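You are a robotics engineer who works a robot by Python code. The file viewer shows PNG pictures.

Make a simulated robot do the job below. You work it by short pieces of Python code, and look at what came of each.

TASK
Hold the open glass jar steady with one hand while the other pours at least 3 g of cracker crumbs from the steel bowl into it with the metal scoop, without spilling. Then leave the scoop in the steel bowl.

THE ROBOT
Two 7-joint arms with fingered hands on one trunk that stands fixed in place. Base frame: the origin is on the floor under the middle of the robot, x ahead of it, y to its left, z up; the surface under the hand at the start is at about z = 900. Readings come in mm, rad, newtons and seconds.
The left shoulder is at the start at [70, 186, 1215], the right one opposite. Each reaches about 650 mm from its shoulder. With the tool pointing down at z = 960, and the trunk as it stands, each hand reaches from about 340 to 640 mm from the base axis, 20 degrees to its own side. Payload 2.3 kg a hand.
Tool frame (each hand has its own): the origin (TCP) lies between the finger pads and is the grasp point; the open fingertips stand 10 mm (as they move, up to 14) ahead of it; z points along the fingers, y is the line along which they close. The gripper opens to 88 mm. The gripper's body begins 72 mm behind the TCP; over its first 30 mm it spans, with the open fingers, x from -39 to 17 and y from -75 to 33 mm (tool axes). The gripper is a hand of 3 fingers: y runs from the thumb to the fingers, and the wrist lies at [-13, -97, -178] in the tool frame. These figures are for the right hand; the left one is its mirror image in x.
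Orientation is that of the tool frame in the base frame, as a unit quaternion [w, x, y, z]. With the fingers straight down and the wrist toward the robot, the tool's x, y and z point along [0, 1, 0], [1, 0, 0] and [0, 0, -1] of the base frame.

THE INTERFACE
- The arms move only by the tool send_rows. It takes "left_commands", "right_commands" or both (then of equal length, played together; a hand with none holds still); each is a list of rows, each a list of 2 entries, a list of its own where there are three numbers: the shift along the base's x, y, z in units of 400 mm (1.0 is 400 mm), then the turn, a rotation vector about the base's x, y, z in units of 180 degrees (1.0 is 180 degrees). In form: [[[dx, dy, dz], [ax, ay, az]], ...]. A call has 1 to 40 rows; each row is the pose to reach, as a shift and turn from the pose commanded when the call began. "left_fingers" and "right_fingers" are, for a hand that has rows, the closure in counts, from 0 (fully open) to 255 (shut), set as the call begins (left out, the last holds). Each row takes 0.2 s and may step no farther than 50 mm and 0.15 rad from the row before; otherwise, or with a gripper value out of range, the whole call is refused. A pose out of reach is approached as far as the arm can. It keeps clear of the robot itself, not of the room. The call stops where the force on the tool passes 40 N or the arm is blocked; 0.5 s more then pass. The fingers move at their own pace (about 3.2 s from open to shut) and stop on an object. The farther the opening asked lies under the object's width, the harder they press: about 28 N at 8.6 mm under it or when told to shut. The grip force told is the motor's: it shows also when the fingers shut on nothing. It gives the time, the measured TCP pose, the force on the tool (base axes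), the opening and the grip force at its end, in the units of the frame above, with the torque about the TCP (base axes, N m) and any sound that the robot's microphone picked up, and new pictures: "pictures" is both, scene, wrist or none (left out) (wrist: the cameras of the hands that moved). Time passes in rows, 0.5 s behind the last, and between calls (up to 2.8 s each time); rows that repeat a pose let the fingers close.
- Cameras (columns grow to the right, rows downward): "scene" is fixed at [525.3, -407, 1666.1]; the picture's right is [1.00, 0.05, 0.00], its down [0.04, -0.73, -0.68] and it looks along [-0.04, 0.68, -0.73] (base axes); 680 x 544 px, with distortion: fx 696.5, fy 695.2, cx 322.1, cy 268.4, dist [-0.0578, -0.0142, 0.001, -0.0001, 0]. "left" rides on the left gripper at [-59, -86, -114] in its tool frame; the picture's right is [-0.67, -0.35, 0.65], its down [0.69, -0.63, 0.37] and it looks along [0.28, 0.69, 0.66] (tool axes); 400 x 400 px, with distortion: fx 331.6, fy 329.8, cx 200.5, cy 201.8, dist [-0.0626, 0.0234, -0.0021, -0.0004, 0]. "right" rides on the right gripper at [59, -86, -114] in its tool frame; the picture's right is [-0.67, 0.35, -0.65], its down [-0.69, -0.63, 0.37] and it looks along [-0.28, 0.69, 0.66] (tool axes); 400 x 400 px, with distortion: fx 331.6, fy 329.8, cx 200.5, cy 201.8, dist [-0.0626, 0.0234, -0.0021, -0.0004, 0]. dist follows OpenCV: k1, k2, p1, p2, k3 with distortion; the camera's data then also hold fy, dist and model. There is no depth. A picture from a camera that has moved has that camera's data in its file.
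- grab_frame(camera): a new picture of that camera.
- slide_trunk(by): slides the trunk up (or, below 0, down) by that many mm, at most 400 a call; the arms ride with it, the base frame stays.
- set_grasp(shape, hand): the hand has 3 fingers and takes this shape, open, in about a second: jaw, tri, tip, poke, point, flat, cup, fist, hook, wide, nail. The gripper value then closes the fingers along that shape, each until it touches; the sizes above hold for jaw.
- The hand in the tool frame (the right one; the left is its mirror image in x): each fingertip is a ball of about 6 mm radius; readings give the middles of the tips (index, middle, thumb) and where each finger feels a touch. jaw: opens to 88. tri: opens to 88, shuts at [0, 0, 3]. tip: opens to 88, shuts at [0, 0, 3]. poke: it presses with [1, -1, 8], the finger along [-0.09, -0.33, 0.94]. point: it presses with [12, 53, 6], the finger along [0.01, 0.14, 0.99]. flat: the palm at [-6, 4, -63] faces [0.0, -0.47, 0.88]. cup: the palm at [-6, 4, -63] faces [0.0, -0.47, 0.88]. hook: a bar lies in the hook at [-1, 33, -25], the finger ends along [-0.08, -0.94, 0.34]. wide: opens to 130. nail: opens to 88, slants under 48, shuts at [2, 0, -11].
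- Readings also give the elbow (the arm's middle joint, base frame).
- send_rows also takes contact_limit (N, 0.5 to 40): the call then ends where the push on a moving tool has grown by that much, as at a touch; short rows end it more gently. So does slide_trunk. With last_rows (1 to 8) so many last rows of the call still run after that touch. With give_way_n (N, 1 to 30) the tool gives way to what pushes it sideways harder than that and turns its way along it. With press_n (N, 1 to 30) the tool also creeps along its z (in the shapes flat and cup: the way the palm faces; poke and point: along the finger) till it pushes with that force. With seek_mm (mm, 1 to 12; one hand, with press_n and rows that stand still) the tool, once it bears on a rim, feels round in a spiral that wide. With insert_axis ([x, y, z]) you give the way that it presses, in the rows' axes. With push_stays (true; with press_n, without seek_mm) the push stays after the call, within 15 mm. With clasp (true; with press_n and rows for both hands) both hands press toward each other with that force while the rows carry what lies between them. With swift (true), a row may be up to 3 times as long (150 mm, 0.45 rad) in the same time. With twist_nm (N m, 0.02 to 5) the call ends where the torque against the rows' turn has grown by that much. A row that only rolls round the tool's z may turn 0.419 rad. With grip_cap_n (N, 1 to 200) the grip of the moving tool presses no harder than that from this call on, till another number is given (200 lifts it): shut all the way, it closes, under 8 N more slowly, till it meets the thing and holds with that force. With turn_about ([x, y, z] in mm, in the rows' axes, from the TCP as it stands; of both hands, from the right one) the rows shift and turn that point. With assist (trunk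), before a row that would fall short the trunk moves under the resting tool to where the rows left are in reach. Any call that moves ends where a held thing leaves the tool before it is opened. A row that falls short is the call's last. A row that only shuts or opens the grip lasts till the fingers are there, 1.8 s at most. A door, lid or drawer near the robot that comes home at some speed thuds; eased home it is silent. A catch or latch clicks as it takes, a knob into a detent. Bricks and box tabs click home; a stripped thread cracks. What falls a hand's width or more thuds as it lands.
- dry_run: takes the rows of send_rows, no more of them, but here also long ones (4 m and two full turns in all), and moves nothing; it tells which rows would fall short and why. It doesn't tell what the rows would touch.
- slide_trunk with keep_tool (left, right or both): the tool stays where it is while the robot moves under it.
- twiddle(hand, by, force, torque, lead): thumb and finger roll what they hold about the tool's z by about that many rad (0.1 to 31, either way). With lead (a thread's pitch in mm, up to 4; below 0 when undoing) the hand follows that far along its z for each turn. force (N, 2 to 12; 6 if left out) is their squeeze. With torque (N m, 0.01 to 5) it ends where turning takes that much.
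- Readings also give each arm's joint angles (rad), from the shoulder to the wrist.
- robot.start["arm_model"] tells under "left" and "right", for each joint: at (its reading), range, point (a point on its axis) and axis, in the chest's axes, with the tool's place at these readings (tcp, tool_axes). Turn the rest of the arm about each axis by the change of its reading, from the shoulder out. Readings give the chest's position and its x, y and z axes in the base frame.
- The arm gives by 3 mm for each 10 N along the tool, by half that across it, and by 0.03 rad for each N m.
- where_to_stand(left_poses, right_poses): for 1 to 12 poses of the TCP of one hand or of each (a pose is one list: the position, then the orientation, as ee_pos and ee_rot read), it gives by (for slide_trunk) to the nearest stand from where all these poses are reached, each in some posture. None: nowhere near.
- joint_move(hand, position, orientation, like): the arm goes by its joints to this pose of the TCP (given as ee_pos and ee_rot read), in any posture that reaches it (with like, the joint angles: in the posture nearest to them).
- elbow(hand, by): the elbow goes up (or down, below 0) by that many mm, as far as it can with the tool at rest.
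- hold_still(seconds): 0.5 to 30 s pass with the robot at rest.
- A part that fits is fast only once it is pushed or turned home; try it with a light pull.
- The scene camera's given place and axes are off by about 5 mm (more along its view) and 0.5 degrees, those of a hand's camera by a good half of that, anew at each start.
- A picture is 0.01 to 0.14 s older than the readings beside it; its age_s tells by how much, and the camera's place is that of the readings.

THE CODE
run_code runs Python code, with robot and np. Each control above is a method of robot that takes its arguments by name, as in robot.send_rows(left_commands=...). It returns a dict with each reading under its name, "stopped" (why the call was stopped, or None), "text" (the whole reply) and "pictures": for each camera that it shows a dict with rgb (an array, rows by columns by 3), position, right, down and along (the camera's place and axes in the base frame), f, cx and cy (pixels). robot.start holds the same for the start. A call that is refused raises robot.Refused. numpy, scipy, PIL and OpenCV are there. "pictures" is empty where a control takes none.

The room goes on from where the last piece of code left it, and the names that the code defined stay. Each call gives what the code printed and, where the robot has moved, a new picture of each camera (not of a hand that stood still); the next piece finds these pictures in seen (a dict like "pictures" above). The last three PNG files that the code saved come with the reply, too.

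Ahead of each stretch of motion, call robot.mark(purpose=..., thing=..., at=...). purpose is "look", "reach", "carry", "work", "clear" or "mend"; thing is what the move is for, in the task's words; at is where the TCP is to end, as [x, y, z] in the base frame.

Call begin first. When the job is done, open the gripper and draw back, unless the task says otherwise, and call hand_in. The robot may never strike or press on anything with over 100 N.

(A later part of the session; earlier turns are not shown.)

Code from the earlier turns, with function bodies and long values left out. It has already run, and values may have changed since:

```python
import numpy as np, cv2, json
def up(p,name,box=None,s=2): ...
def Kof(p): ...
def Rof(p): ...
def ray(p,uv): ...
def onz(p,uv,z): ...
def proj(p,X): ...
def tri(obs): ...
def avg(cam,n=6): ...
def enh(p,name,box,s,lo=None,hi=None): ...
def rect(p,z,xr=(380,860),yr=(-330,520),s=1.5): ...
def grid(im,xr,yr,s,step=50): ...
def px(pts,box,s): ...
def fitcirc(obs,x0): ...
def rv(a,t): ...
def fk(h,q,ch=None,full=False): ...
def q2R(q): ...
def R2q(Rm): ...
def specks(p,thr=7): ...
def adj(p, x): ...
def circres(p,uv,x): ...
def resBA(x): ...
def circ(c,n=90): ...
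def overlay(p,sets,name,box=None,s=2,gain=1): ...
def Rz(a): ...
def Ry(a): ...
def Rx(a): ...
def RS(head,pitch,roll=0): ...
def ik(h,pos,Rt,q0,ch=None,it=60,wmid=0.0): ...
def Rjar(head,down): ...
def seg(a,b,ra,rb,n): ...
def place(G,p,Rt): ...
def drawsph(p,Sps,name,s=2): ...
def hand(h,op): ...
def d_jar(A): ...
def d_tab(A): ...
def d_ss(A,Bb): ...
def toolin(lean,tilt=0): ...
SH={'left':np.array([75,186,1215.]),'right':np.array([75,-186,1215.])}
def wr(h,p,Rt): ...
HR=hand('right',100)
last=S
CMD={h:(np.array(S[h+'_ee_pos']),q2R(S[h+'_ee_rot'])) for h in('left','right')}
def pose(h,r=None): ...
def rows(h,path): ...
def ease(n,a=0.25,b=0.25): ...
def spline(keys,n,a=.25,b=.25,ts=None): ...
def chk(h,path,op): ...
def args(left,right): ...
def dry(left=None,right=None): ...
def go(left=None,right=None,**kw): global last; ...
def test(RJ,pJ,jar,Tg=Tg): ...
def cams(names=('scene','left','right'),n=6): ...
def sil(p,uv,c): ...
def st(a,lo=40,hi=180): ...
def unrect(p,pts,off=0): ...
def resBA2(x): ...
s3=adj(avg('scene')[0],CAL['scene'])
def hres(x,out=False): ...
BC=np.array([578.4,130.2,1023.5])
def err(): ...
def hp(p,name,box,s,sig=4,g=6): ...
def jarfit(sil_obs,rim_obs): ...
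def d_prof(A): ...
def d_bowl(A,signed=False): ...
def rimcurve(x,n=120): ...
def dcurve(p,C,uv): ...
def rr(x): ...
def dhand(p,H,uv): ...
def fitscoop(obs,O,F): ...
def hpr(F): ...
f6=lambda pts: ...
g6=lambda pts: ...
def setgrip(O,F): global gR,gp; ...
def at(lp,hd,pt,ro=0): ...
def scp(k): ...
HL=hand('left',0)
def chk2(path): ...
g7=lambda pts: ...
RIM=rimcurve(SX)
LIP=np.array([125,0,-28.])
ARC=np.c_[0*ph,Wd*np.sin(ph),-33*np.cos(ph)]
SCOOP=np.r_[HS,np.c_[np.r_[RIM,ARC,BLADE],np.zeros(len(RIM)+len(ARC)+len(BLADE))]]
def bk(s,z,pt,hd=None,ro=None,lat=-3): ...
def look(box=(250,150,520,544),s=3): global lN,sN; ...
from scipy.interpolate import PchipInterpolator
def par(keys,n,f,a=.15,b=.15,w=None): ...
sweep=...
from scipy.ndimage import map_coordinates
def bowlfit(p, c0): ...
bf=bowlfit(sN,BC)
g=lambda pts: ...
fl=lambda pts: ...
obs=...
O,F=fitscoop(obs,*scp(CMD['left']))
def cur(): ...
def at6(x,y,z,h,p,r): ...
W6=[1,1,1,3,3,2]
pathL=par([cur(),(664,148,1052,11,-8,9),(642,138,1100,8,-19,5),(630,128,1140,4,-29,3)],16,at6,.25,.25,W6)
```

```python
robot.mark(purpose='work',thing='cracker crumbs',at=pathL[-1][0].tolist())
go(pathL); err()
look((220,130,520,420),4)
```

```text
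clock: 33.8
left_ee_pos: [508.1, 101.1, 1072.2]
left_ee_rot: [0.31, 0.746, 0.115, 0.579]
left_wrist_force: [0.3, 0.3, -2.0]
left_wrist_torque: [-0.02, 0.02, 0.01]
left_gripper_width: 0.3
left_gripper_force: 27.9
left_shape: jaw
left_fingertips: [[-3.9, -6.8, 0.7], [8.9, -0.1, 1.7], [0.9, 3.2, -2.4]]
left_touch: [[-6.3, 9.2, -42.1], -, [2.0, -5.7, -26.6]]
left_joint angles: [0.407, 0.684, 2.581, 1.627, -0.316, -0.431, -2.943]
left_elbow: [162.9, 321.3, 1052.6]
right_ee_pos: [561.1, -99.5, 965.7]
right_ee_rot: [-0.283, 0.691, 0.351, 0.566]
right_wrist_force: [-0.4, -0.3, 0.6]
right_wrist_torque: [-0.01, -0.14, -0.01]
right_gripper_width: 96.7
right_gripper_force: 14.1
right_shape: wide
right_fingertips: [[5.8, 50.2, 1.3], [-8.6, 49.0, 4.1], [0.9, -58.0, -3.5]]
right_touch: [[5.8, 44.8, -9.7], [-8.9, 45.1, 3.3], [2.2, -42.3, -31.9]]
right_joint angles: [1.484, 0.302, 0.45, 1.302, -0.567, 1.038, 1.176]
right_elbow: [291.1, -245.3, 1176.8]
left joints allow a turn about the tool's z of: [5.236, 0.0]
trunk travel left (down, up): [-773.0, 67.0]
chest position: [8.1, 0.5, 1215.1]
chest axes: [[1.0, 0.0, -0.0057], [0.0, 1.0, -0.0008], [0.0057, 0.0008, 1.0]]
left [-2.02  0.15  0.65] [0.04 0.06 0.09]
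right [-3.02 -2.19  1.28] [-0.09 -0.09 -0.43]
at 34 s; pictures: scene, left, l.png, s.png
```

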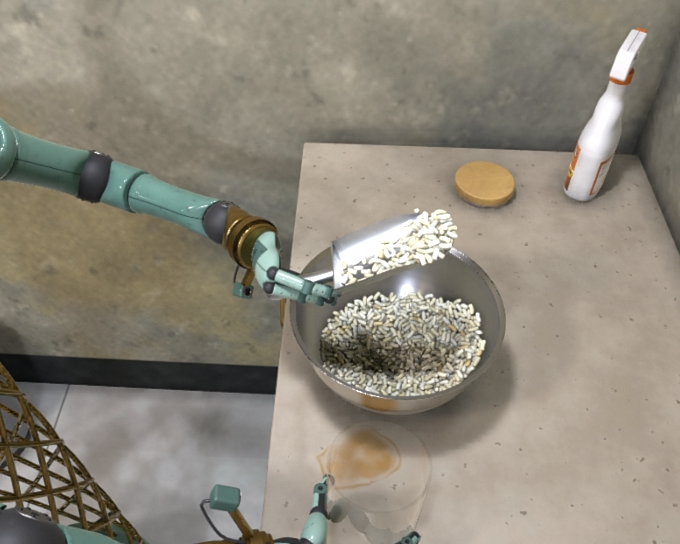

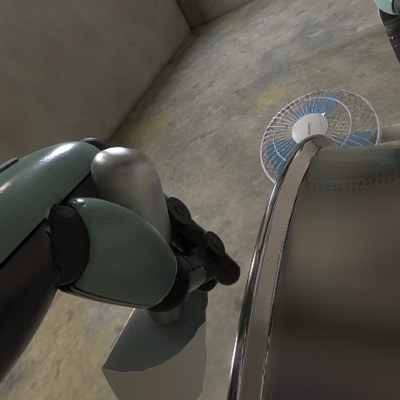

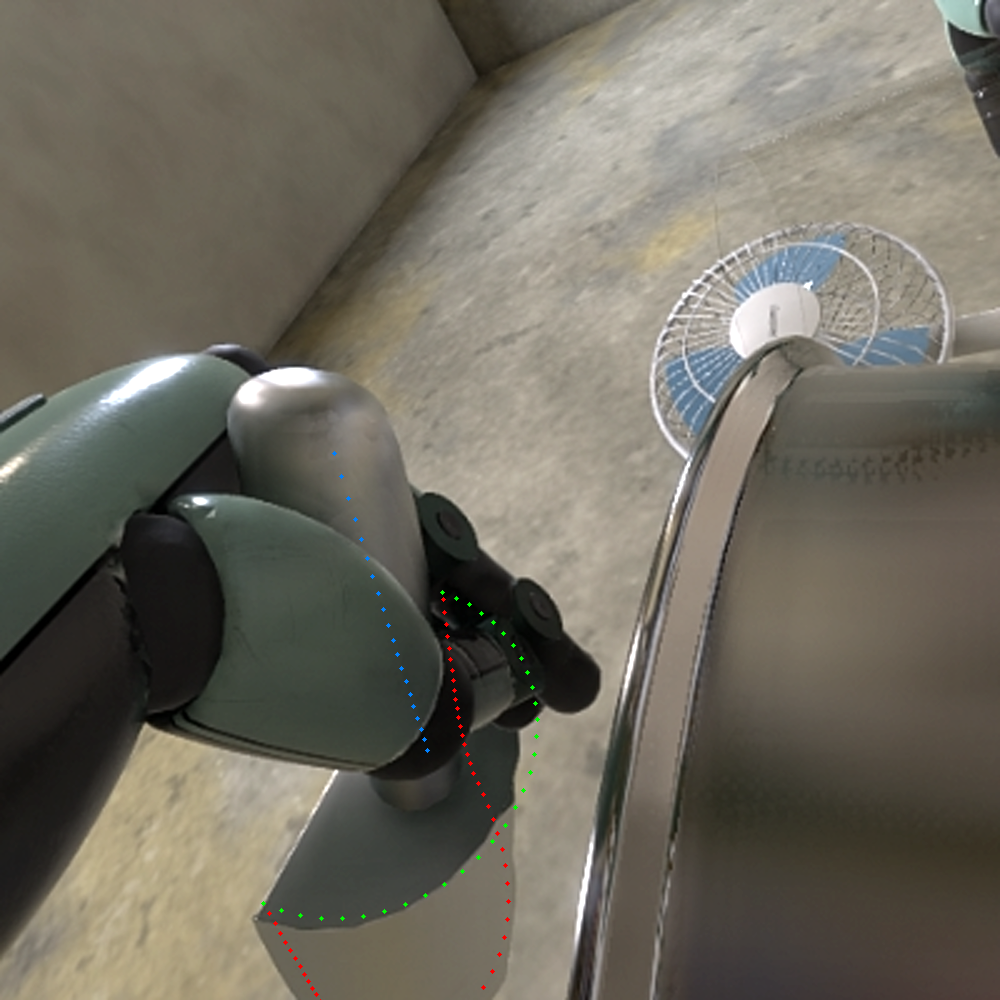

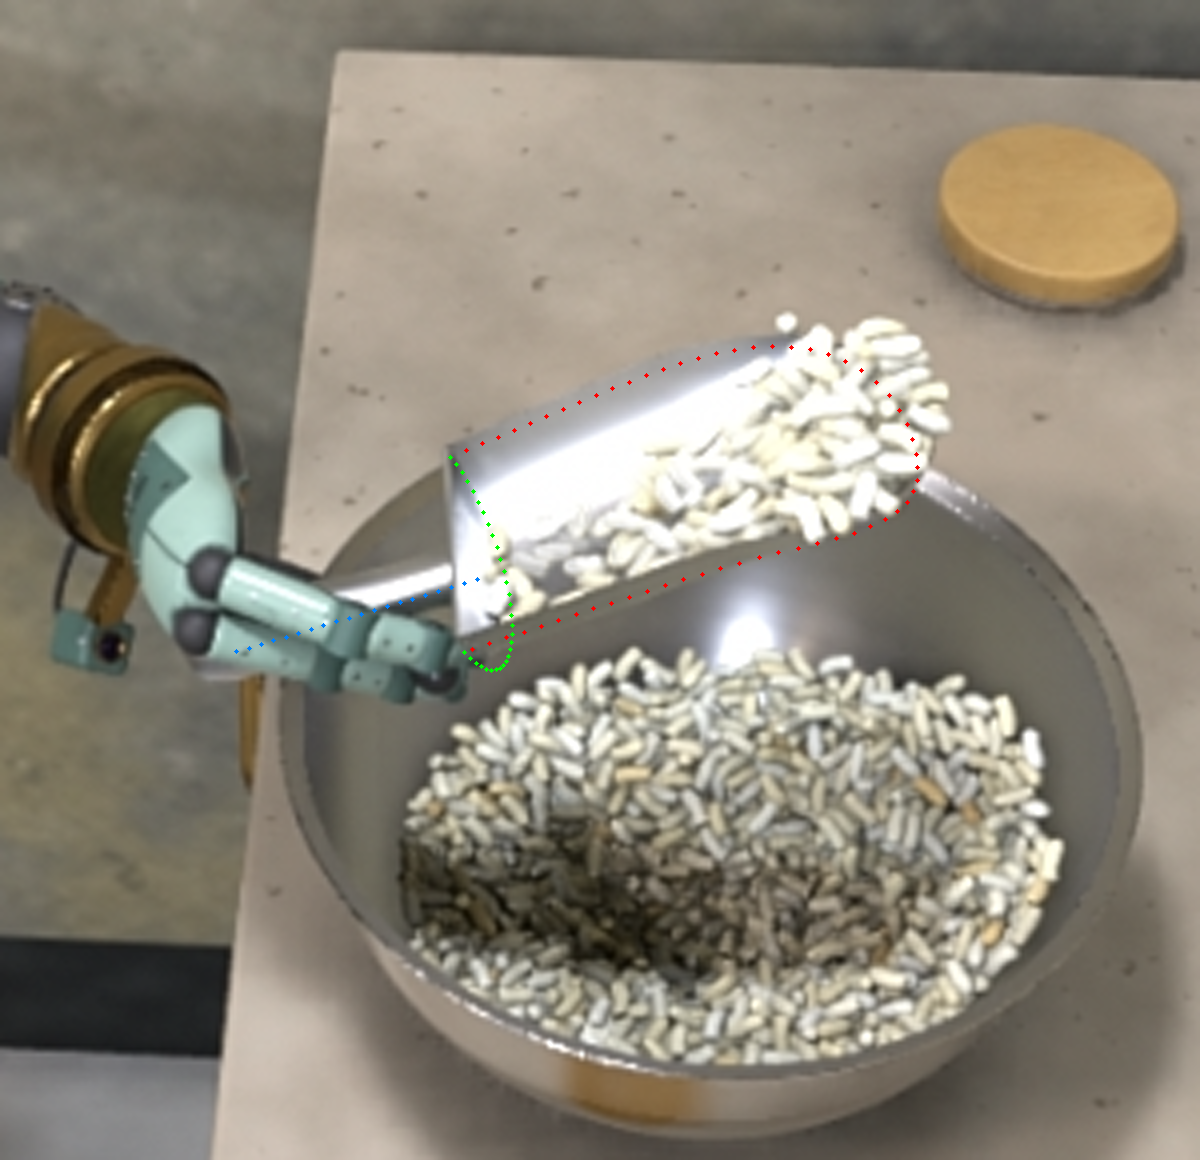

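```python
g=lambda pts:px(pts,(220,130),4)
obs=[('h',lN,fl([(227,415),(245,380),(295,366),(350,380),(390,425),(415,505),(428,590),(240,480)]),1),('c2',lN,fl([(253,918)]),1),('top',lN,fl([(335,773)]),1),('rim',lN,fl([(297,998)]),.6),('arc',lN,fl([(375,922),(462,870),(514,802)]),.3),
('c2',sN,g([(445,445)]),.7),('c1',sN,g([(460,638)]),.7),('h',sN,g([(400,573),(420,608)]),.4),('rim',sN,g([(660,350),(750,335),(600,590),(760,538)]),.5)]
O,F=fitscoop(obs,*scp(CMD['left'])); print(O,hpr(F),O+F@LIP,'was',scp(CMD['left'])[0],hpr(scp(CMD['left'])[1]))
setgrip(O,F)
rN=cams(('right',))[0]
enh(sN,'s.png',(290,394,460,544),6,90,200); hp(rN,'r.png',(0,0,400,400),3,g=10)
enh(sN,'a.png',(320,195,470,300),9,120,255)
```

```text
res [ 0.3  0.8 -0.3 -0.6  0.  -0.1 -0.2 -0.9 -0.4 -0.5  0.3  0.6  0.3  0.1
  0.1  0.1 -0.6 -0.2 -0.2  0.1 -0.3 -0.3 -1.1 -0.7  1.   0.2  0.1  0.1]
[ 506.6   121.21 1104.95] [  5.35 -28.52   1.14] [ 629.2   133.25 1140.04] was [ 507.52  117.97 1103.85] [  4. -29.   3.]
at 34 s; pictures: s.png, r.png, a.png
```

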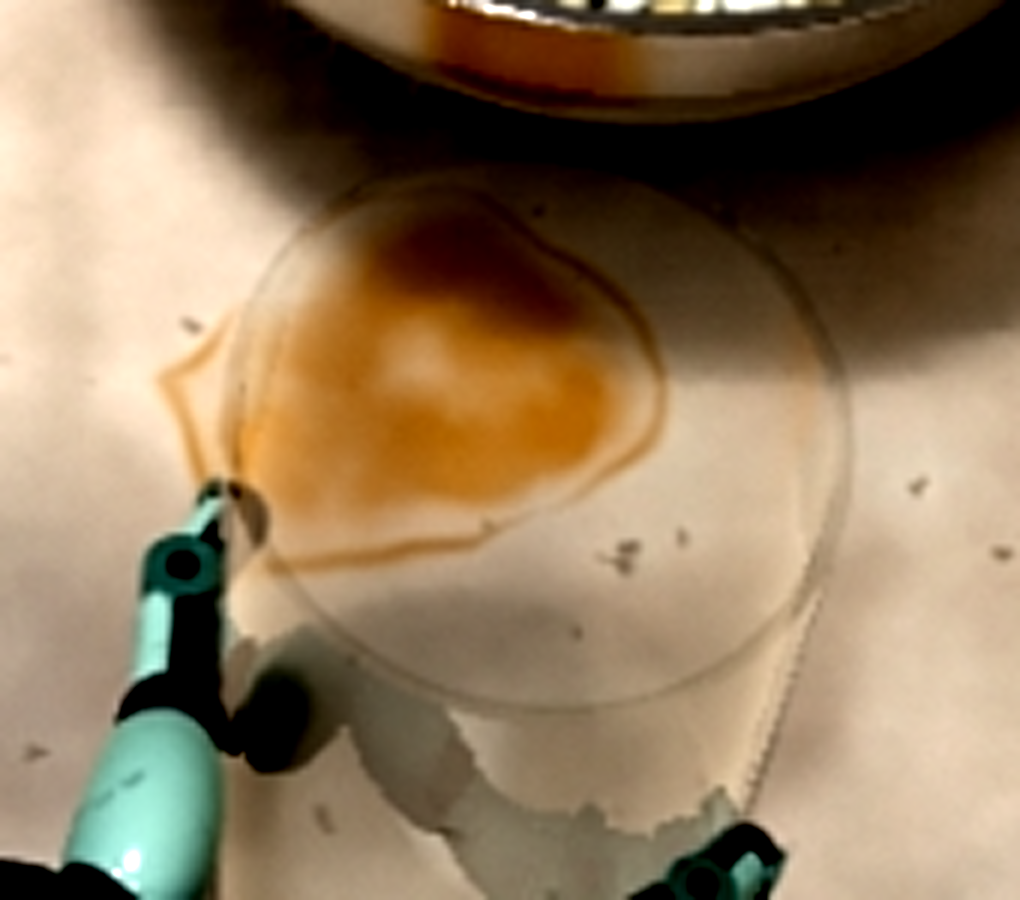

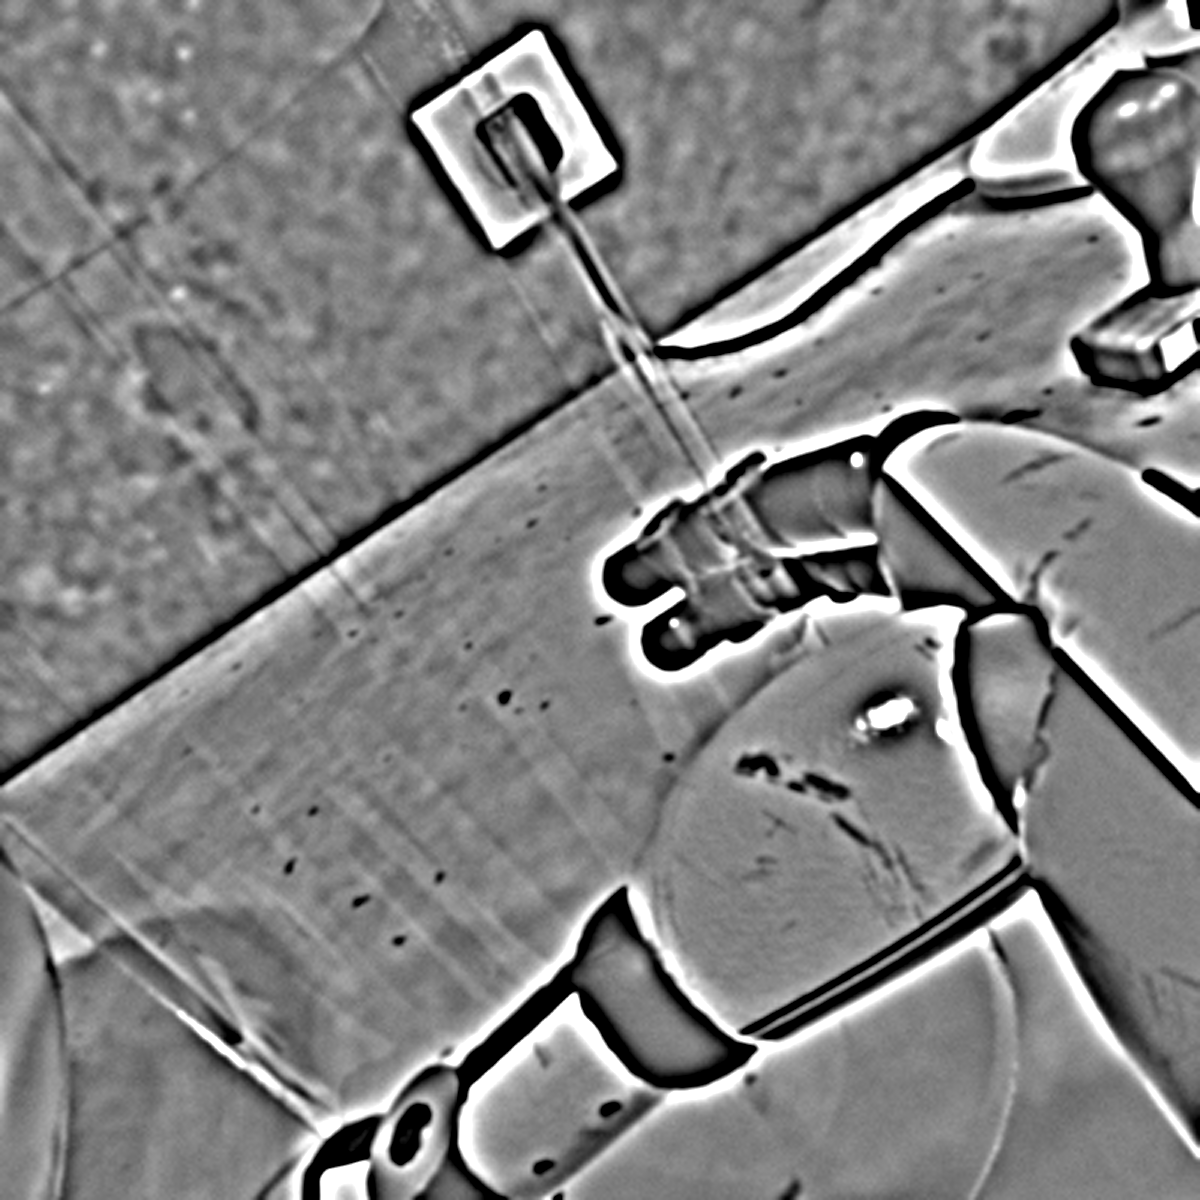

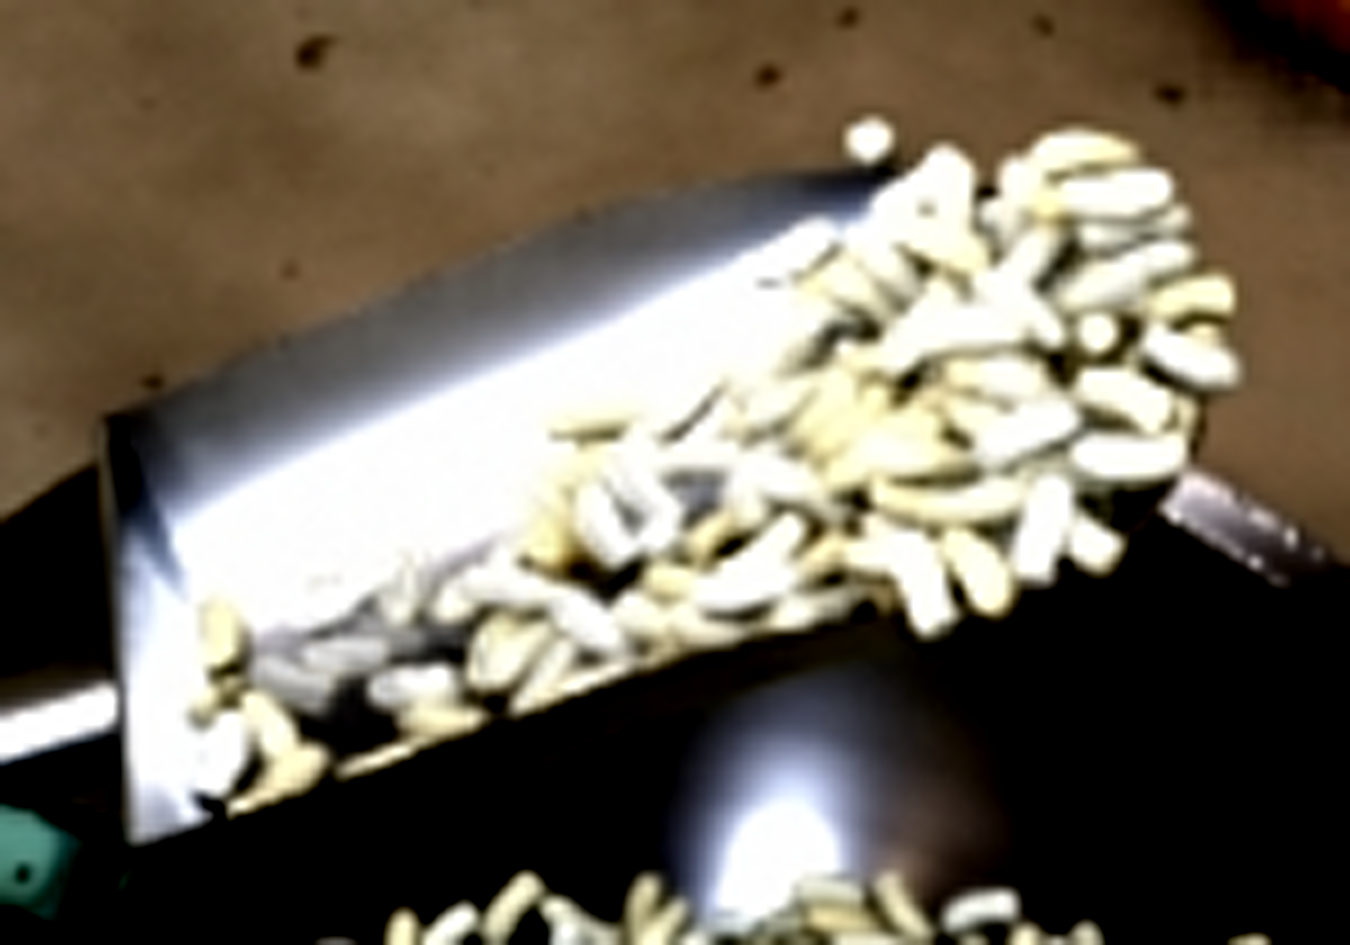

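```python
jf=jarfit([(rN,px([(462,35),(580,232),(712,455),(0,870),(200,1035),(315,1133)],(0,0),3)),(sN,px([(220,440),(822,590),(778,730),(752,810)],(290,394),6))],
  [(sN,px([(851,440),(826,340),(740,230),(340,203),(255,295),(226,420),(320,622),(430,690),(560,711),(700,676),(800,598)],(290,394),6))]); print(jf)
JC=jf[0][2:4].copy()
def d_jar(A):
    r=np.hypot(*(A[:,:2]-JC).T); return (np.hypot(r-48.5,np.clip(A[:,2]-1064,0,None))-1.5-A[:,3]).min()
AR=np.r_[place(HR,*pose('right')),seg(wr('right',*pose('right')),last['right_elbow'],28,36,8)]
def jk(d,z,hd,pt,ro=0): return (*(JC+d*Rz(hd)[:2,0]),z,hd,pt,ro)
pathL=par([cur(),(620,95,1122,-1,-15,1),(604,40,1108,-8,-6,1),(580,-35,1104,-13,-5,0),jk(3,1092,-14,0)],22,at6,.25,.3,W6)
chk2(pathL)
pour=[jk(3,1092,-14,0),jk(4,1074,-12,13),jk(4,1062,-10,25),jk(3,1052,-7,36),jk(0,1045,-3,47),jk(-4,1042,2,57),jk(-6,1042,8,63)]
for k in pour:
    k=at6(*k); print(round(d_ss(np.r_[place(HL,*k),place(SCOOP,*scp(k))],AR)),round(d_jar(place(SCOOP,*scp(k))),1),round(np.linalg.norm(wr('left',*k)-SH['left'])))
dry(pathL+[at6(*k) for k in pour])
```

```text
(array([ 556.  ,  -97.41,  559.39,  -96.08, 1066.  ,   49.19,   48.66]), np.float64(0.2741797541914863))
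hand: bowl 24 jar 78 tab 71 right 28 | scoop: bowl 31.5 jar 23.4 tab 153 right 42 | step 16 0.066 reach 339
28 23.4 290
35 16.8 293
48 15.5 312
59 15.8 338
71 14.3 369
68 13.3 399
68 13.2 415
every row is in reach
left fingertips at the last pose, as now bent (base frame): [[482.0, -125.0, 1165.0], [496.0, -123.0, 1161.0], [494.0, -129.0, 1167.0]]
at 34 s; pictures: scene
```

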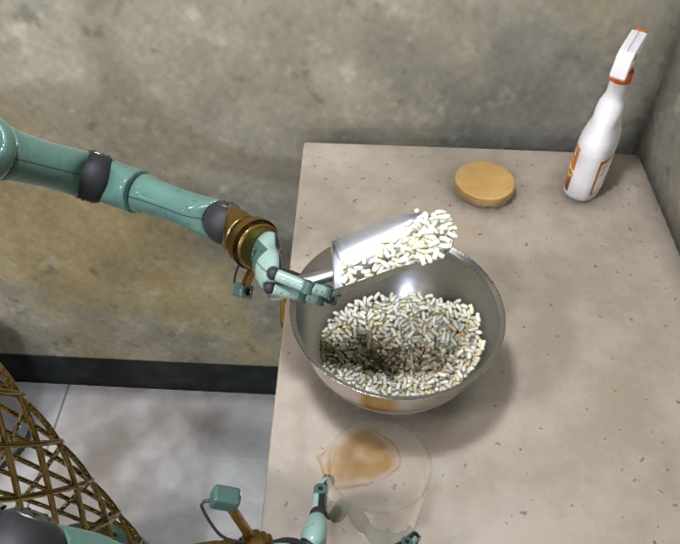

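```python
pathL=par([cur(),(620,95,1122,-2,-16,1),(604,40,1110,-10,-8,1),(580,-35,1105,-15,-6,0),jk(1,1091,-17,0)],22,at6,.25,.3,W6)
chk2(pathL); dry(pathL)
robot.mark(purpose='carry',thing='cracker crumbs',at=pathL[-1][0].tolist())
go(pathL); err()
look((200,280,520,544),4)
rN=cams(('right',))[0]; O,F=scp(CMD['left'])
overlay(rN,[RIM[::2]@F.T+O,ARC@F.T+O,circ([*JC,1065,48.5],60)],'r.png',None,2,1.3)
```

```text
hand: bowl 24 jar 79 tab 71 right 33 | scoop: bowl 31.4 jar 22.2 tab 153 right 46 | step 15 0.065 reach 339
every row is in reach
left fingertips at the last pose, as now bent (base frame): [[417.0, -72.0, 1083.0], [427.0, -75.0, 1093.0], [418.0, -78.0, 1093.0]]
clock: 39.1
left_ee_pos: [418.0, -77.5, 1090.0]
left_ee_rot: [0.366, 0.877, 0.035, 0.31]
left_wrist_force: [0.0, -0.4, -0.6]
left_wrist_torque: [-0.02, 0.07, 0.02]
left_gripper_width: 0.3
left_gripper_force: 28.0
left_shape: jaw
left_fingertips: [[-3.9, -6.8, 0.7], [8.9, -0.1, 1.7], [0.9, 4.8, -2.0]]
left_touch: [[-5.4, 9.4, -42.0], -, [1.1, -7.3, -28.0]]
left_joint angles: [1.189, 0.634, 1.658, 1.918, -0.281, 0.066, -2.175]
left_elbow: [254.3, 302.1, 1142.8]
right_ee_pos: [561.0, -100.0, 965.6]
right_ee_rot: [-0.283, 0.69, 0.351, 0.566]
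right_wrist_force: [-0.6, -0.2, 0.1]
right_wrist_torque: [0.03, -0.11, 0.06]
right_gripper_width: 96.7
right_gripper_force: 14.6
right_shape: wide
right_fingertips: [[5.8, 50.2, 1.3], [-8.6, 49.0, 4.1], [0.9, -58.0, -3.5]]
right_touch: [[5.0, 45.4, -9.4], [-8.8, 45.2, 4.3], [2.8, -42.1, -31.5]]
right_joint angles: [1.484, 0.302, 0.45, 1.304, -0.567, 1.038, 1.176]
right_elbow: [291.1, -245.3, 1176.8]
left joints allow a turn about the tool's z of: [3.142, -1.571]
trunk travel left (down, up): [-773.0, 67.0]
chest position: [6.5, 0.6, 1216.0]
chest axes: [[1.0, 0.0, -0.0059], [0.0, 1.0, -0.0001], [0.0059, 0.0001, 1.0]]
left [-2.76 -1.75  0.71] [-0.06 -0.05  0.07]
right [-3.12 -2.69  1.18] [-0.05 -0.15 -0.39]
at 39 s; pictures: scene, left, l.png, s.png, r.png
```

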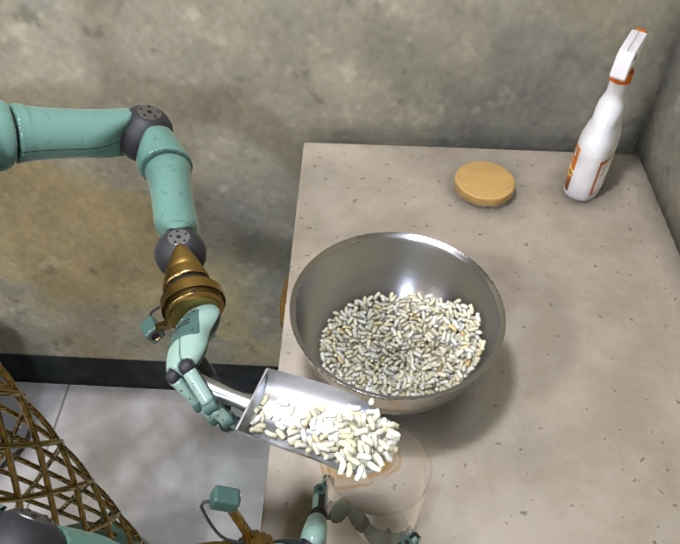

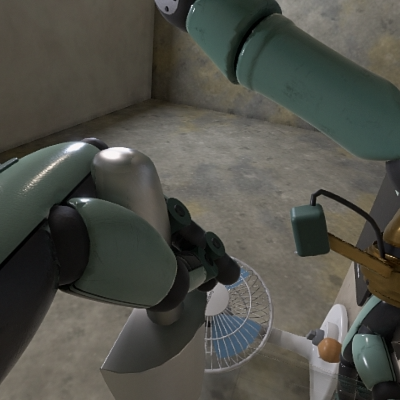

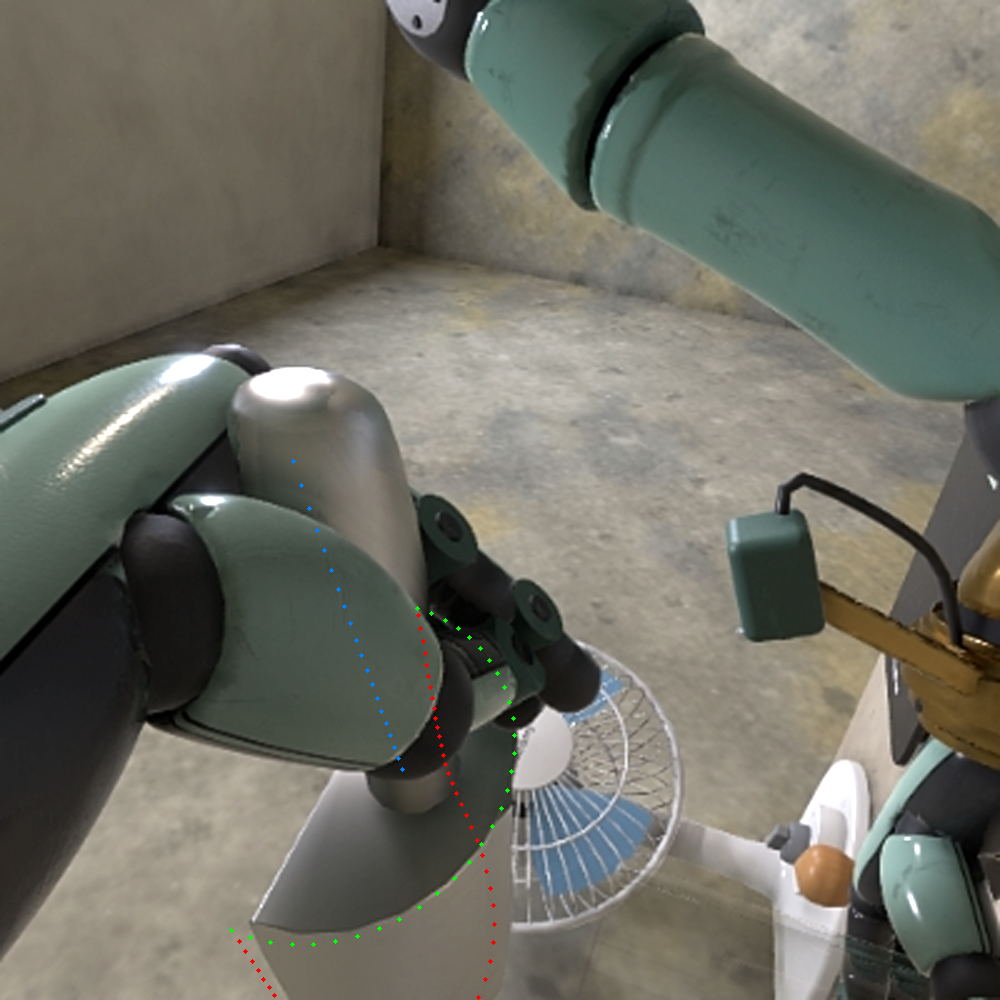

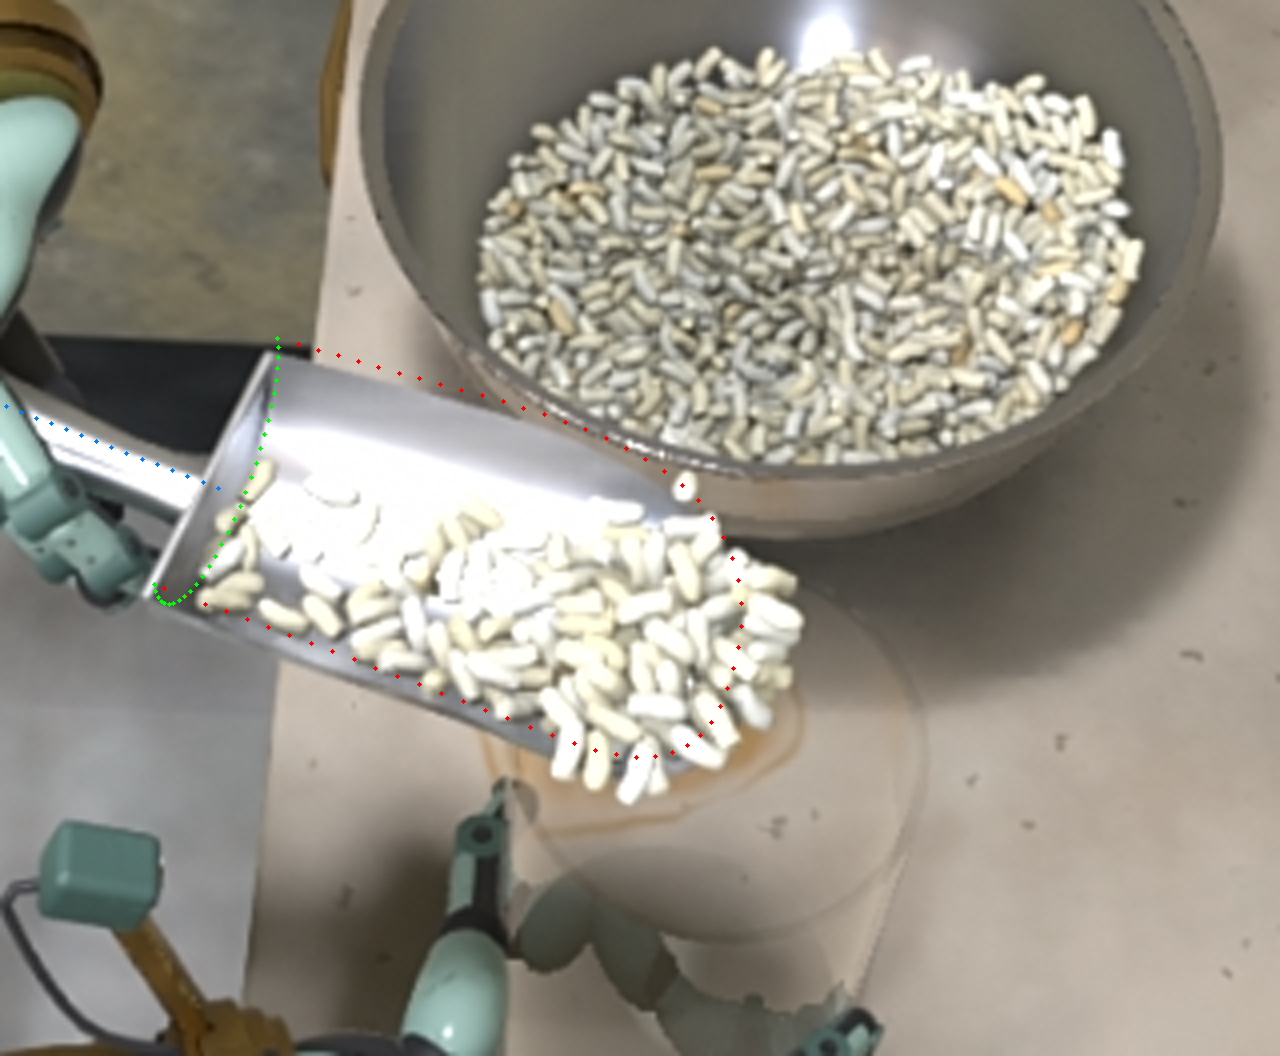

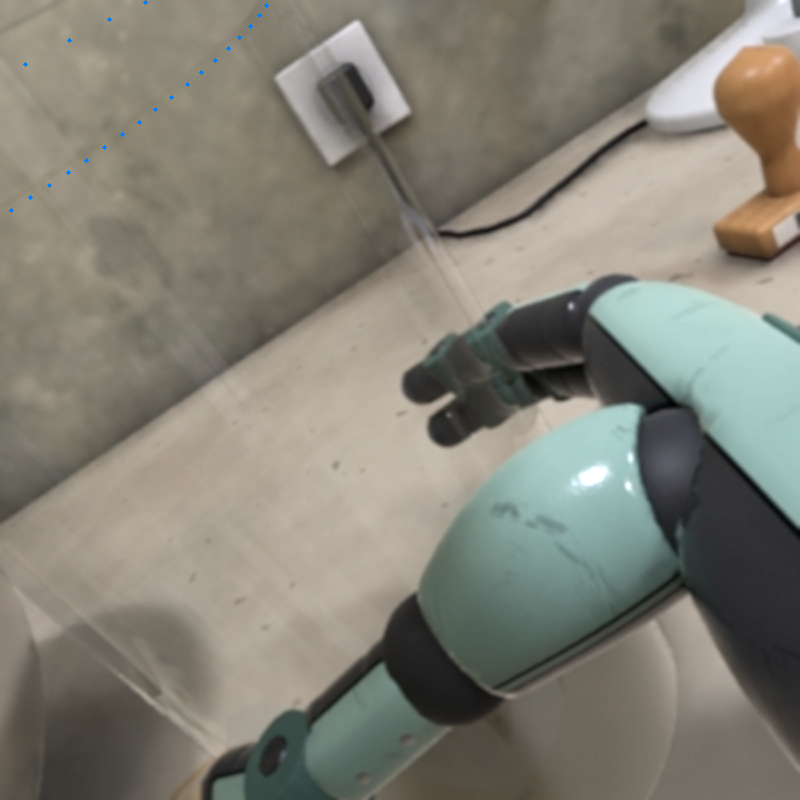

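```python
g=lambda pts:px(pts,(200,280),4)
obs=[('h',lN,fl([(227,415),(245,380),(295,366),(350,380),(390,425),(415,505),(428,590),(240,480)]),.6),('c2',lN,fl([(249,922)]),.8),('top',lN,fl([(332,773)]),.8),('rim',lN,fl([(286,998)]),.6),('arc',lN,fl([(372,925),(458,876),(511,808)]),.3),
('c2',sN,g([(270,352)]),1),('c1',sN,g([(145,596)]),1),('h',sN,g([(130,452),(120,490)]),.4),('rim',sN,g([(400,385),(510,420),(300,652),(440,708)]),.6)]
O,F=fitscoop(obs,*scp(CMD['left'])); print(O,hpr(F),O+F@LIP,'was',scp(CMD['left'])[0],hpr(scp(CMD['left'])[1]))
print('cam in tool',CMD['left'][1].T@(lN['position']-CMD['left'][0]))
setgrip(O,F)
for uv,dz in (((685,485),-5),((565,768),-8),((628,790),-12),((785,578),-18),((795,620),-20),((765,715),-20)):
    Xp=onz(sN,g([uv])[0],O[2]+dz); print(F.T@(Xp-O),np.linalg.norm(Xp[:2]-JC).round())
pour=[cur(),jk(14,1078,-16,6),jk(14,1064,-14,16),jk(11,1053,-11,26),jk(7,1043,-7,36),jk(3,1038,-2,46),jk(0,1036,4,56)]
for k in pour:
    k=at6(*k); print(round(d_ss(np.r_[place(HL,*k),place(SCOOP,*scp(k))],AR)),round(d_jar(place(SCOOP,*scp(k))),1),round(np.linalg.norm(wr('left',*k)-SH['left'])))
```

```text
res [ 0.   0.2 -0.6 -0.8 -0.3 -0.3 -0.4 -0.5 -0.1 -0.2 -0.   0.1  1.2  0.1
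  0.1  0.   0.7 -0.4 -0.4  0.3 -0.1 -0.1 -1.9 -0.8  0.1  0.4  0.2  0.1]
[ 439.38  -61.55 1117.12] [-17.43  -0.32  -0.05] [ 558.78  -99.06 1089.81] was [ 440.81  -59.83 1119.  ] [-17.  -0.   0.]
cam in tool [ -60.14  -84.5  -113.04]
[103.27  36.9   -5.55] 40.0
[100.33 -38.39  -8.59] 48.0
[114.24 -36.6  -12.67] 41.0
[130.76  29.02 -18.71] 27.0
[135.84  20.44 -20.74] 21.0
[136.27  -4.95 -20.77] 14.0
33 20.6 295
34 14.6 306
39 11.3 312
46 10.3 324
55 9.9 343
65 12.3 368
64 11.8 397
at 39 s; pictures: none, as the robot has not moved
```

```python
pathL=par([cur(),jk(14,1078,-16,6),jk(14,1064,-14,16),jk(12.5,1057,-12.5,22)],12,at6,.25,.25,W6); chk2(pathL)
robot.mark(purpose='work',thing='pour cracker crumbs into glass jar',at=pathL[-1][0].tolist())
go(pathL); err()
def look3():
    global rN
    look((200,280,520,544),4)
    rN=cams(('right',))[0]; O,F=scp(CMD['left'])
    overlay(rN,[RIM[::2]@F.T+O,ARC@F.T+O,circ([*JC,1065,48.5],60)],'r.png',None,2.5,1.3)
look3()
```

```text
hand: bowl 106 jar 68 tab 177 right 33 | scoop: bowl 84.1 jar 10.4 tab 157 right 43 | step 5 0.049 reach 318
clock: 42.7
left_ee_pos: [439.5, -90.4, 1109.1]
left_ee_rot: [0.296, 0.934, 0.123, 0.155]
left_wrist_force: [-0.1, -0.4, -1.5]
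left_wrist_torque: [-0.01, 0.07, 0.0]
left_gripper_width: 0.3
left_gripper_force: 27.8
left_shape: jaw
left_fingertips: [[-3.9, -6.8, 0.7], [8.9, -0.1, 1.7], [0.9, 4.8, -2.0]]
left_touch: [[-6.0, 8.5, -42.0], -, [1.8, -6.1, -27.9]]
left_joint angles: [1.751, 0.468, 1.251, 1.772, 0.145, 0.089, -1.813]
left_elbow: [281.7, 269.9, 1244.7]
right_ee_pos: [561.4, -100.9, 964.9]
right_ee_rot: [-0.284, 0.69, 0.351, 0.565]
right_wrist_force: [0.3, 0.5, 0.7]
right_wrist_torque: [0.03, -0.08, 0.02]
right_gripper_width: 96.7
right_gripper_force: 13.4
right_shape: wide
right_fingertips: [[6.2, 49.0, 0.0], [-8.6, 49.0, 4.1], [0.1, -58.6, -3.2]]
right_touch: [[6.1, 44.5, -9.3], [-9.1, 45.0, 4.4], [2.8, -41.7, -31.1]]
right_joint angles: [1.485, 0.304, 0.45, 1.306, -0.567, 1.038, 1.176]
right_elbow: [289.7, -246.6, 1174.7]
left joints allow a turn about the tool's z of: [2.269, -6.109]
trunk travel left (down, up): [-773.0, 67.0]
chest position: [6.7, 0.3, 1216.0]
chest axes: [[1.0, 0.0, -0.0061], [0.0, 1.0, 0.0001], [0.0061, -0.0001, 1.0]]
left [-2.53 -0.77 -0.06] [-0.16  0.11 -0.11]
right [-2.72 -3.59  0.48] [-0.02 -0.03 -0.29]
at 43 s; pictures: scene, left, l.png, s.png, r.png
```

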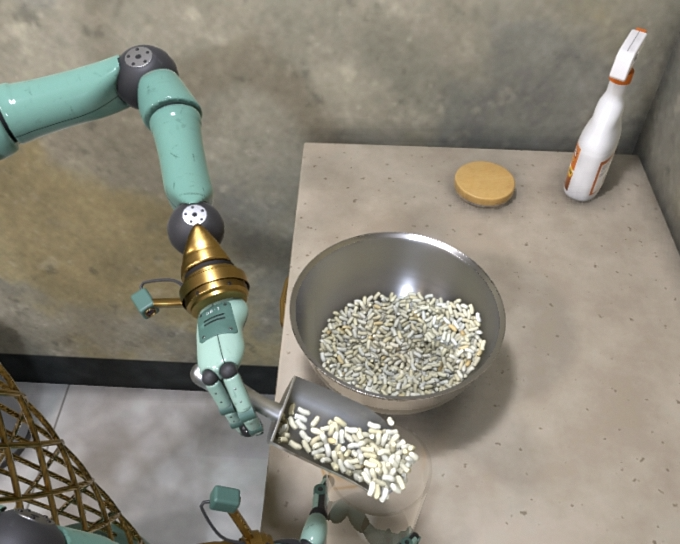

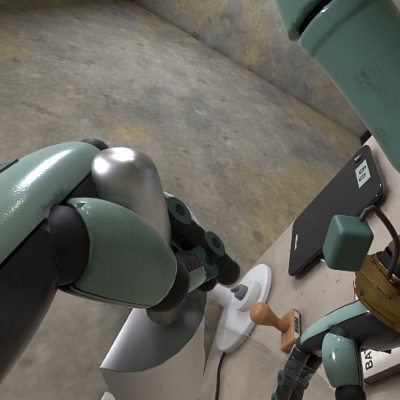

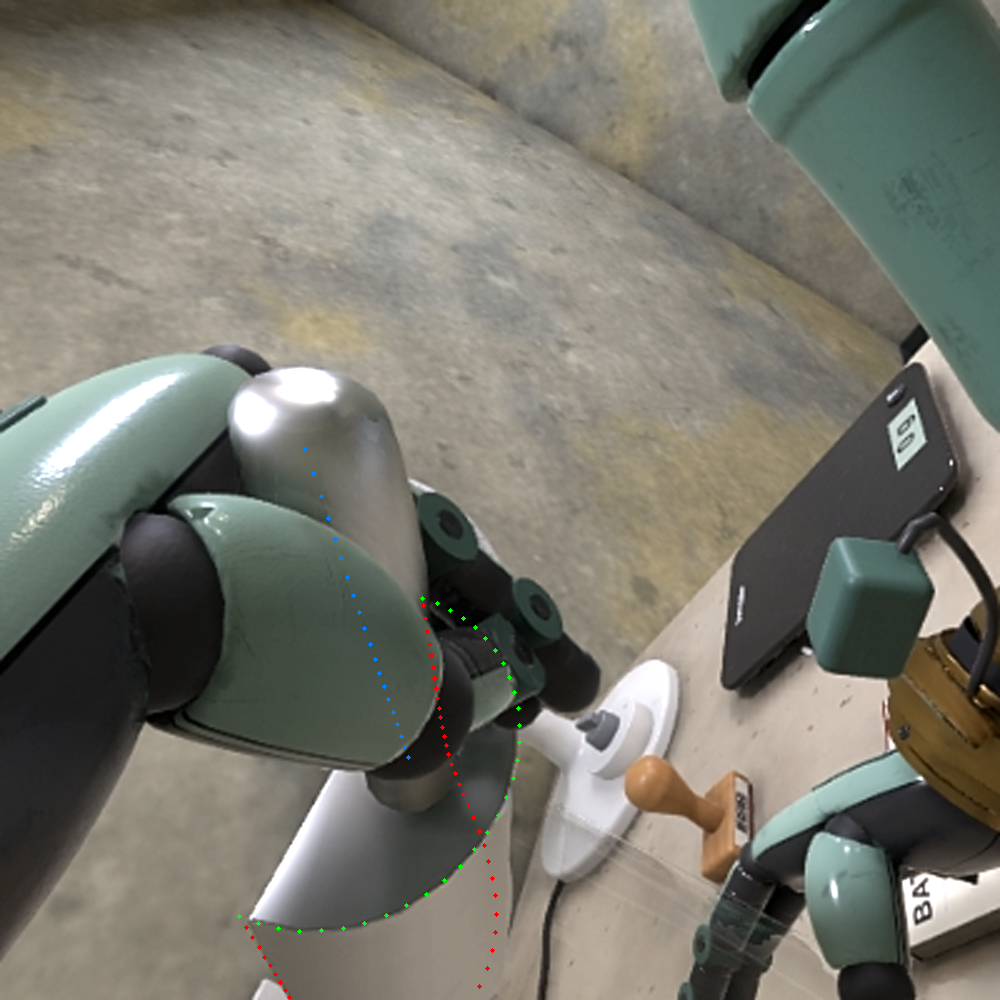

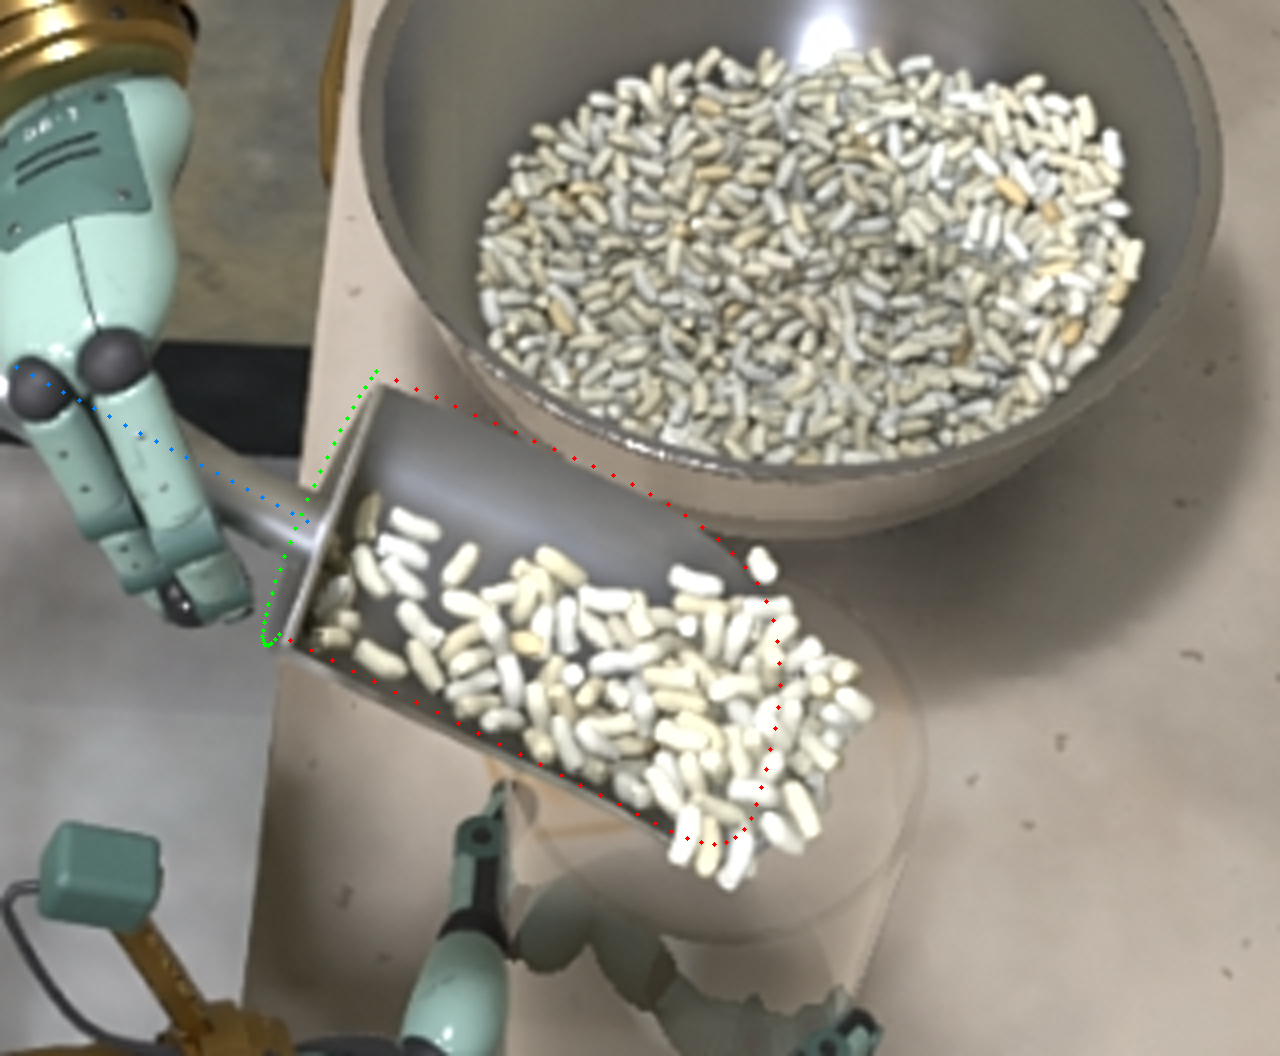

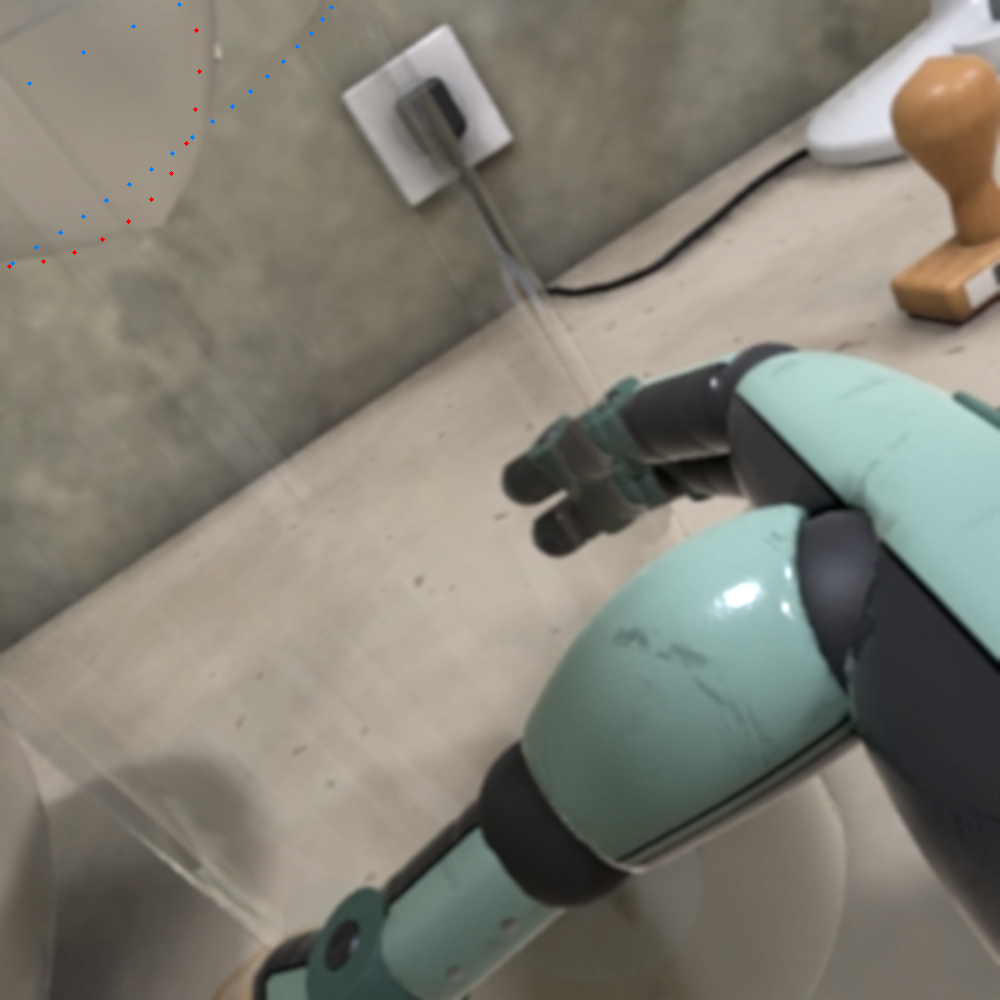

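```python
pathL=par([cur(),jk(8,1050,-11,28),jk(4,1042,-8,36),jk(1,1035,-3,46),jk(-1,1031,3,55)],22,at6,.15,.2,W6); chk2(pathL)
for k in pathL[::3]:
    O,F=scp(k); Xc=np.array([[136,28,-12],[103,38,-5],[100,-39,-8],[116,-37,-12]])@F.T+O
    print(round(d_jar(place(SCOOP,O,F)),1),np.linalg.norm(Xc[:,:2]-JC,axis=1).round(),Xc[:,2].round())
dry(pathL)
```

```text
hand: bowl 138 jar 68 tab 197 right 43 | scoop: bowl 71.4 jar 7.9 tab 131 right 54 | step 4 0.036 reach 393
10.3 [40. 38. 39. 38.] [1067. 1086. 1085. 1075.]
9.0 [38. 38. 39. 38.] [1061. 1082. 1081. 1070.]
8.1 [37. 38. 39. 38.] [1054. 1077. 1076. 1064.]
8.1 [36. 38. 39. 37.] [1047. 1072. 1072. 1059.]
9.3 [35. 38. 39. 37.] [1041. 1069. 1068. 1055.]
11.3 [34. 38. 39. 38.] [1036. 1065. 1066. 1051.]
11.0 [34. 38. 39. 38.] [1032. 1063. 1064. 1048.]
11.0 [34. 38. 39. 38.] [1031. 1062. 1063. 1048.]
every row is in reach
left fingertips at the last pose, as now bent (base frame): [[471.0, -117.0, 1144.0], [485.0, -116.0, 1141.0], [482.0, -122.0, 1148.0]]
at 43 s; pictures: scene
```

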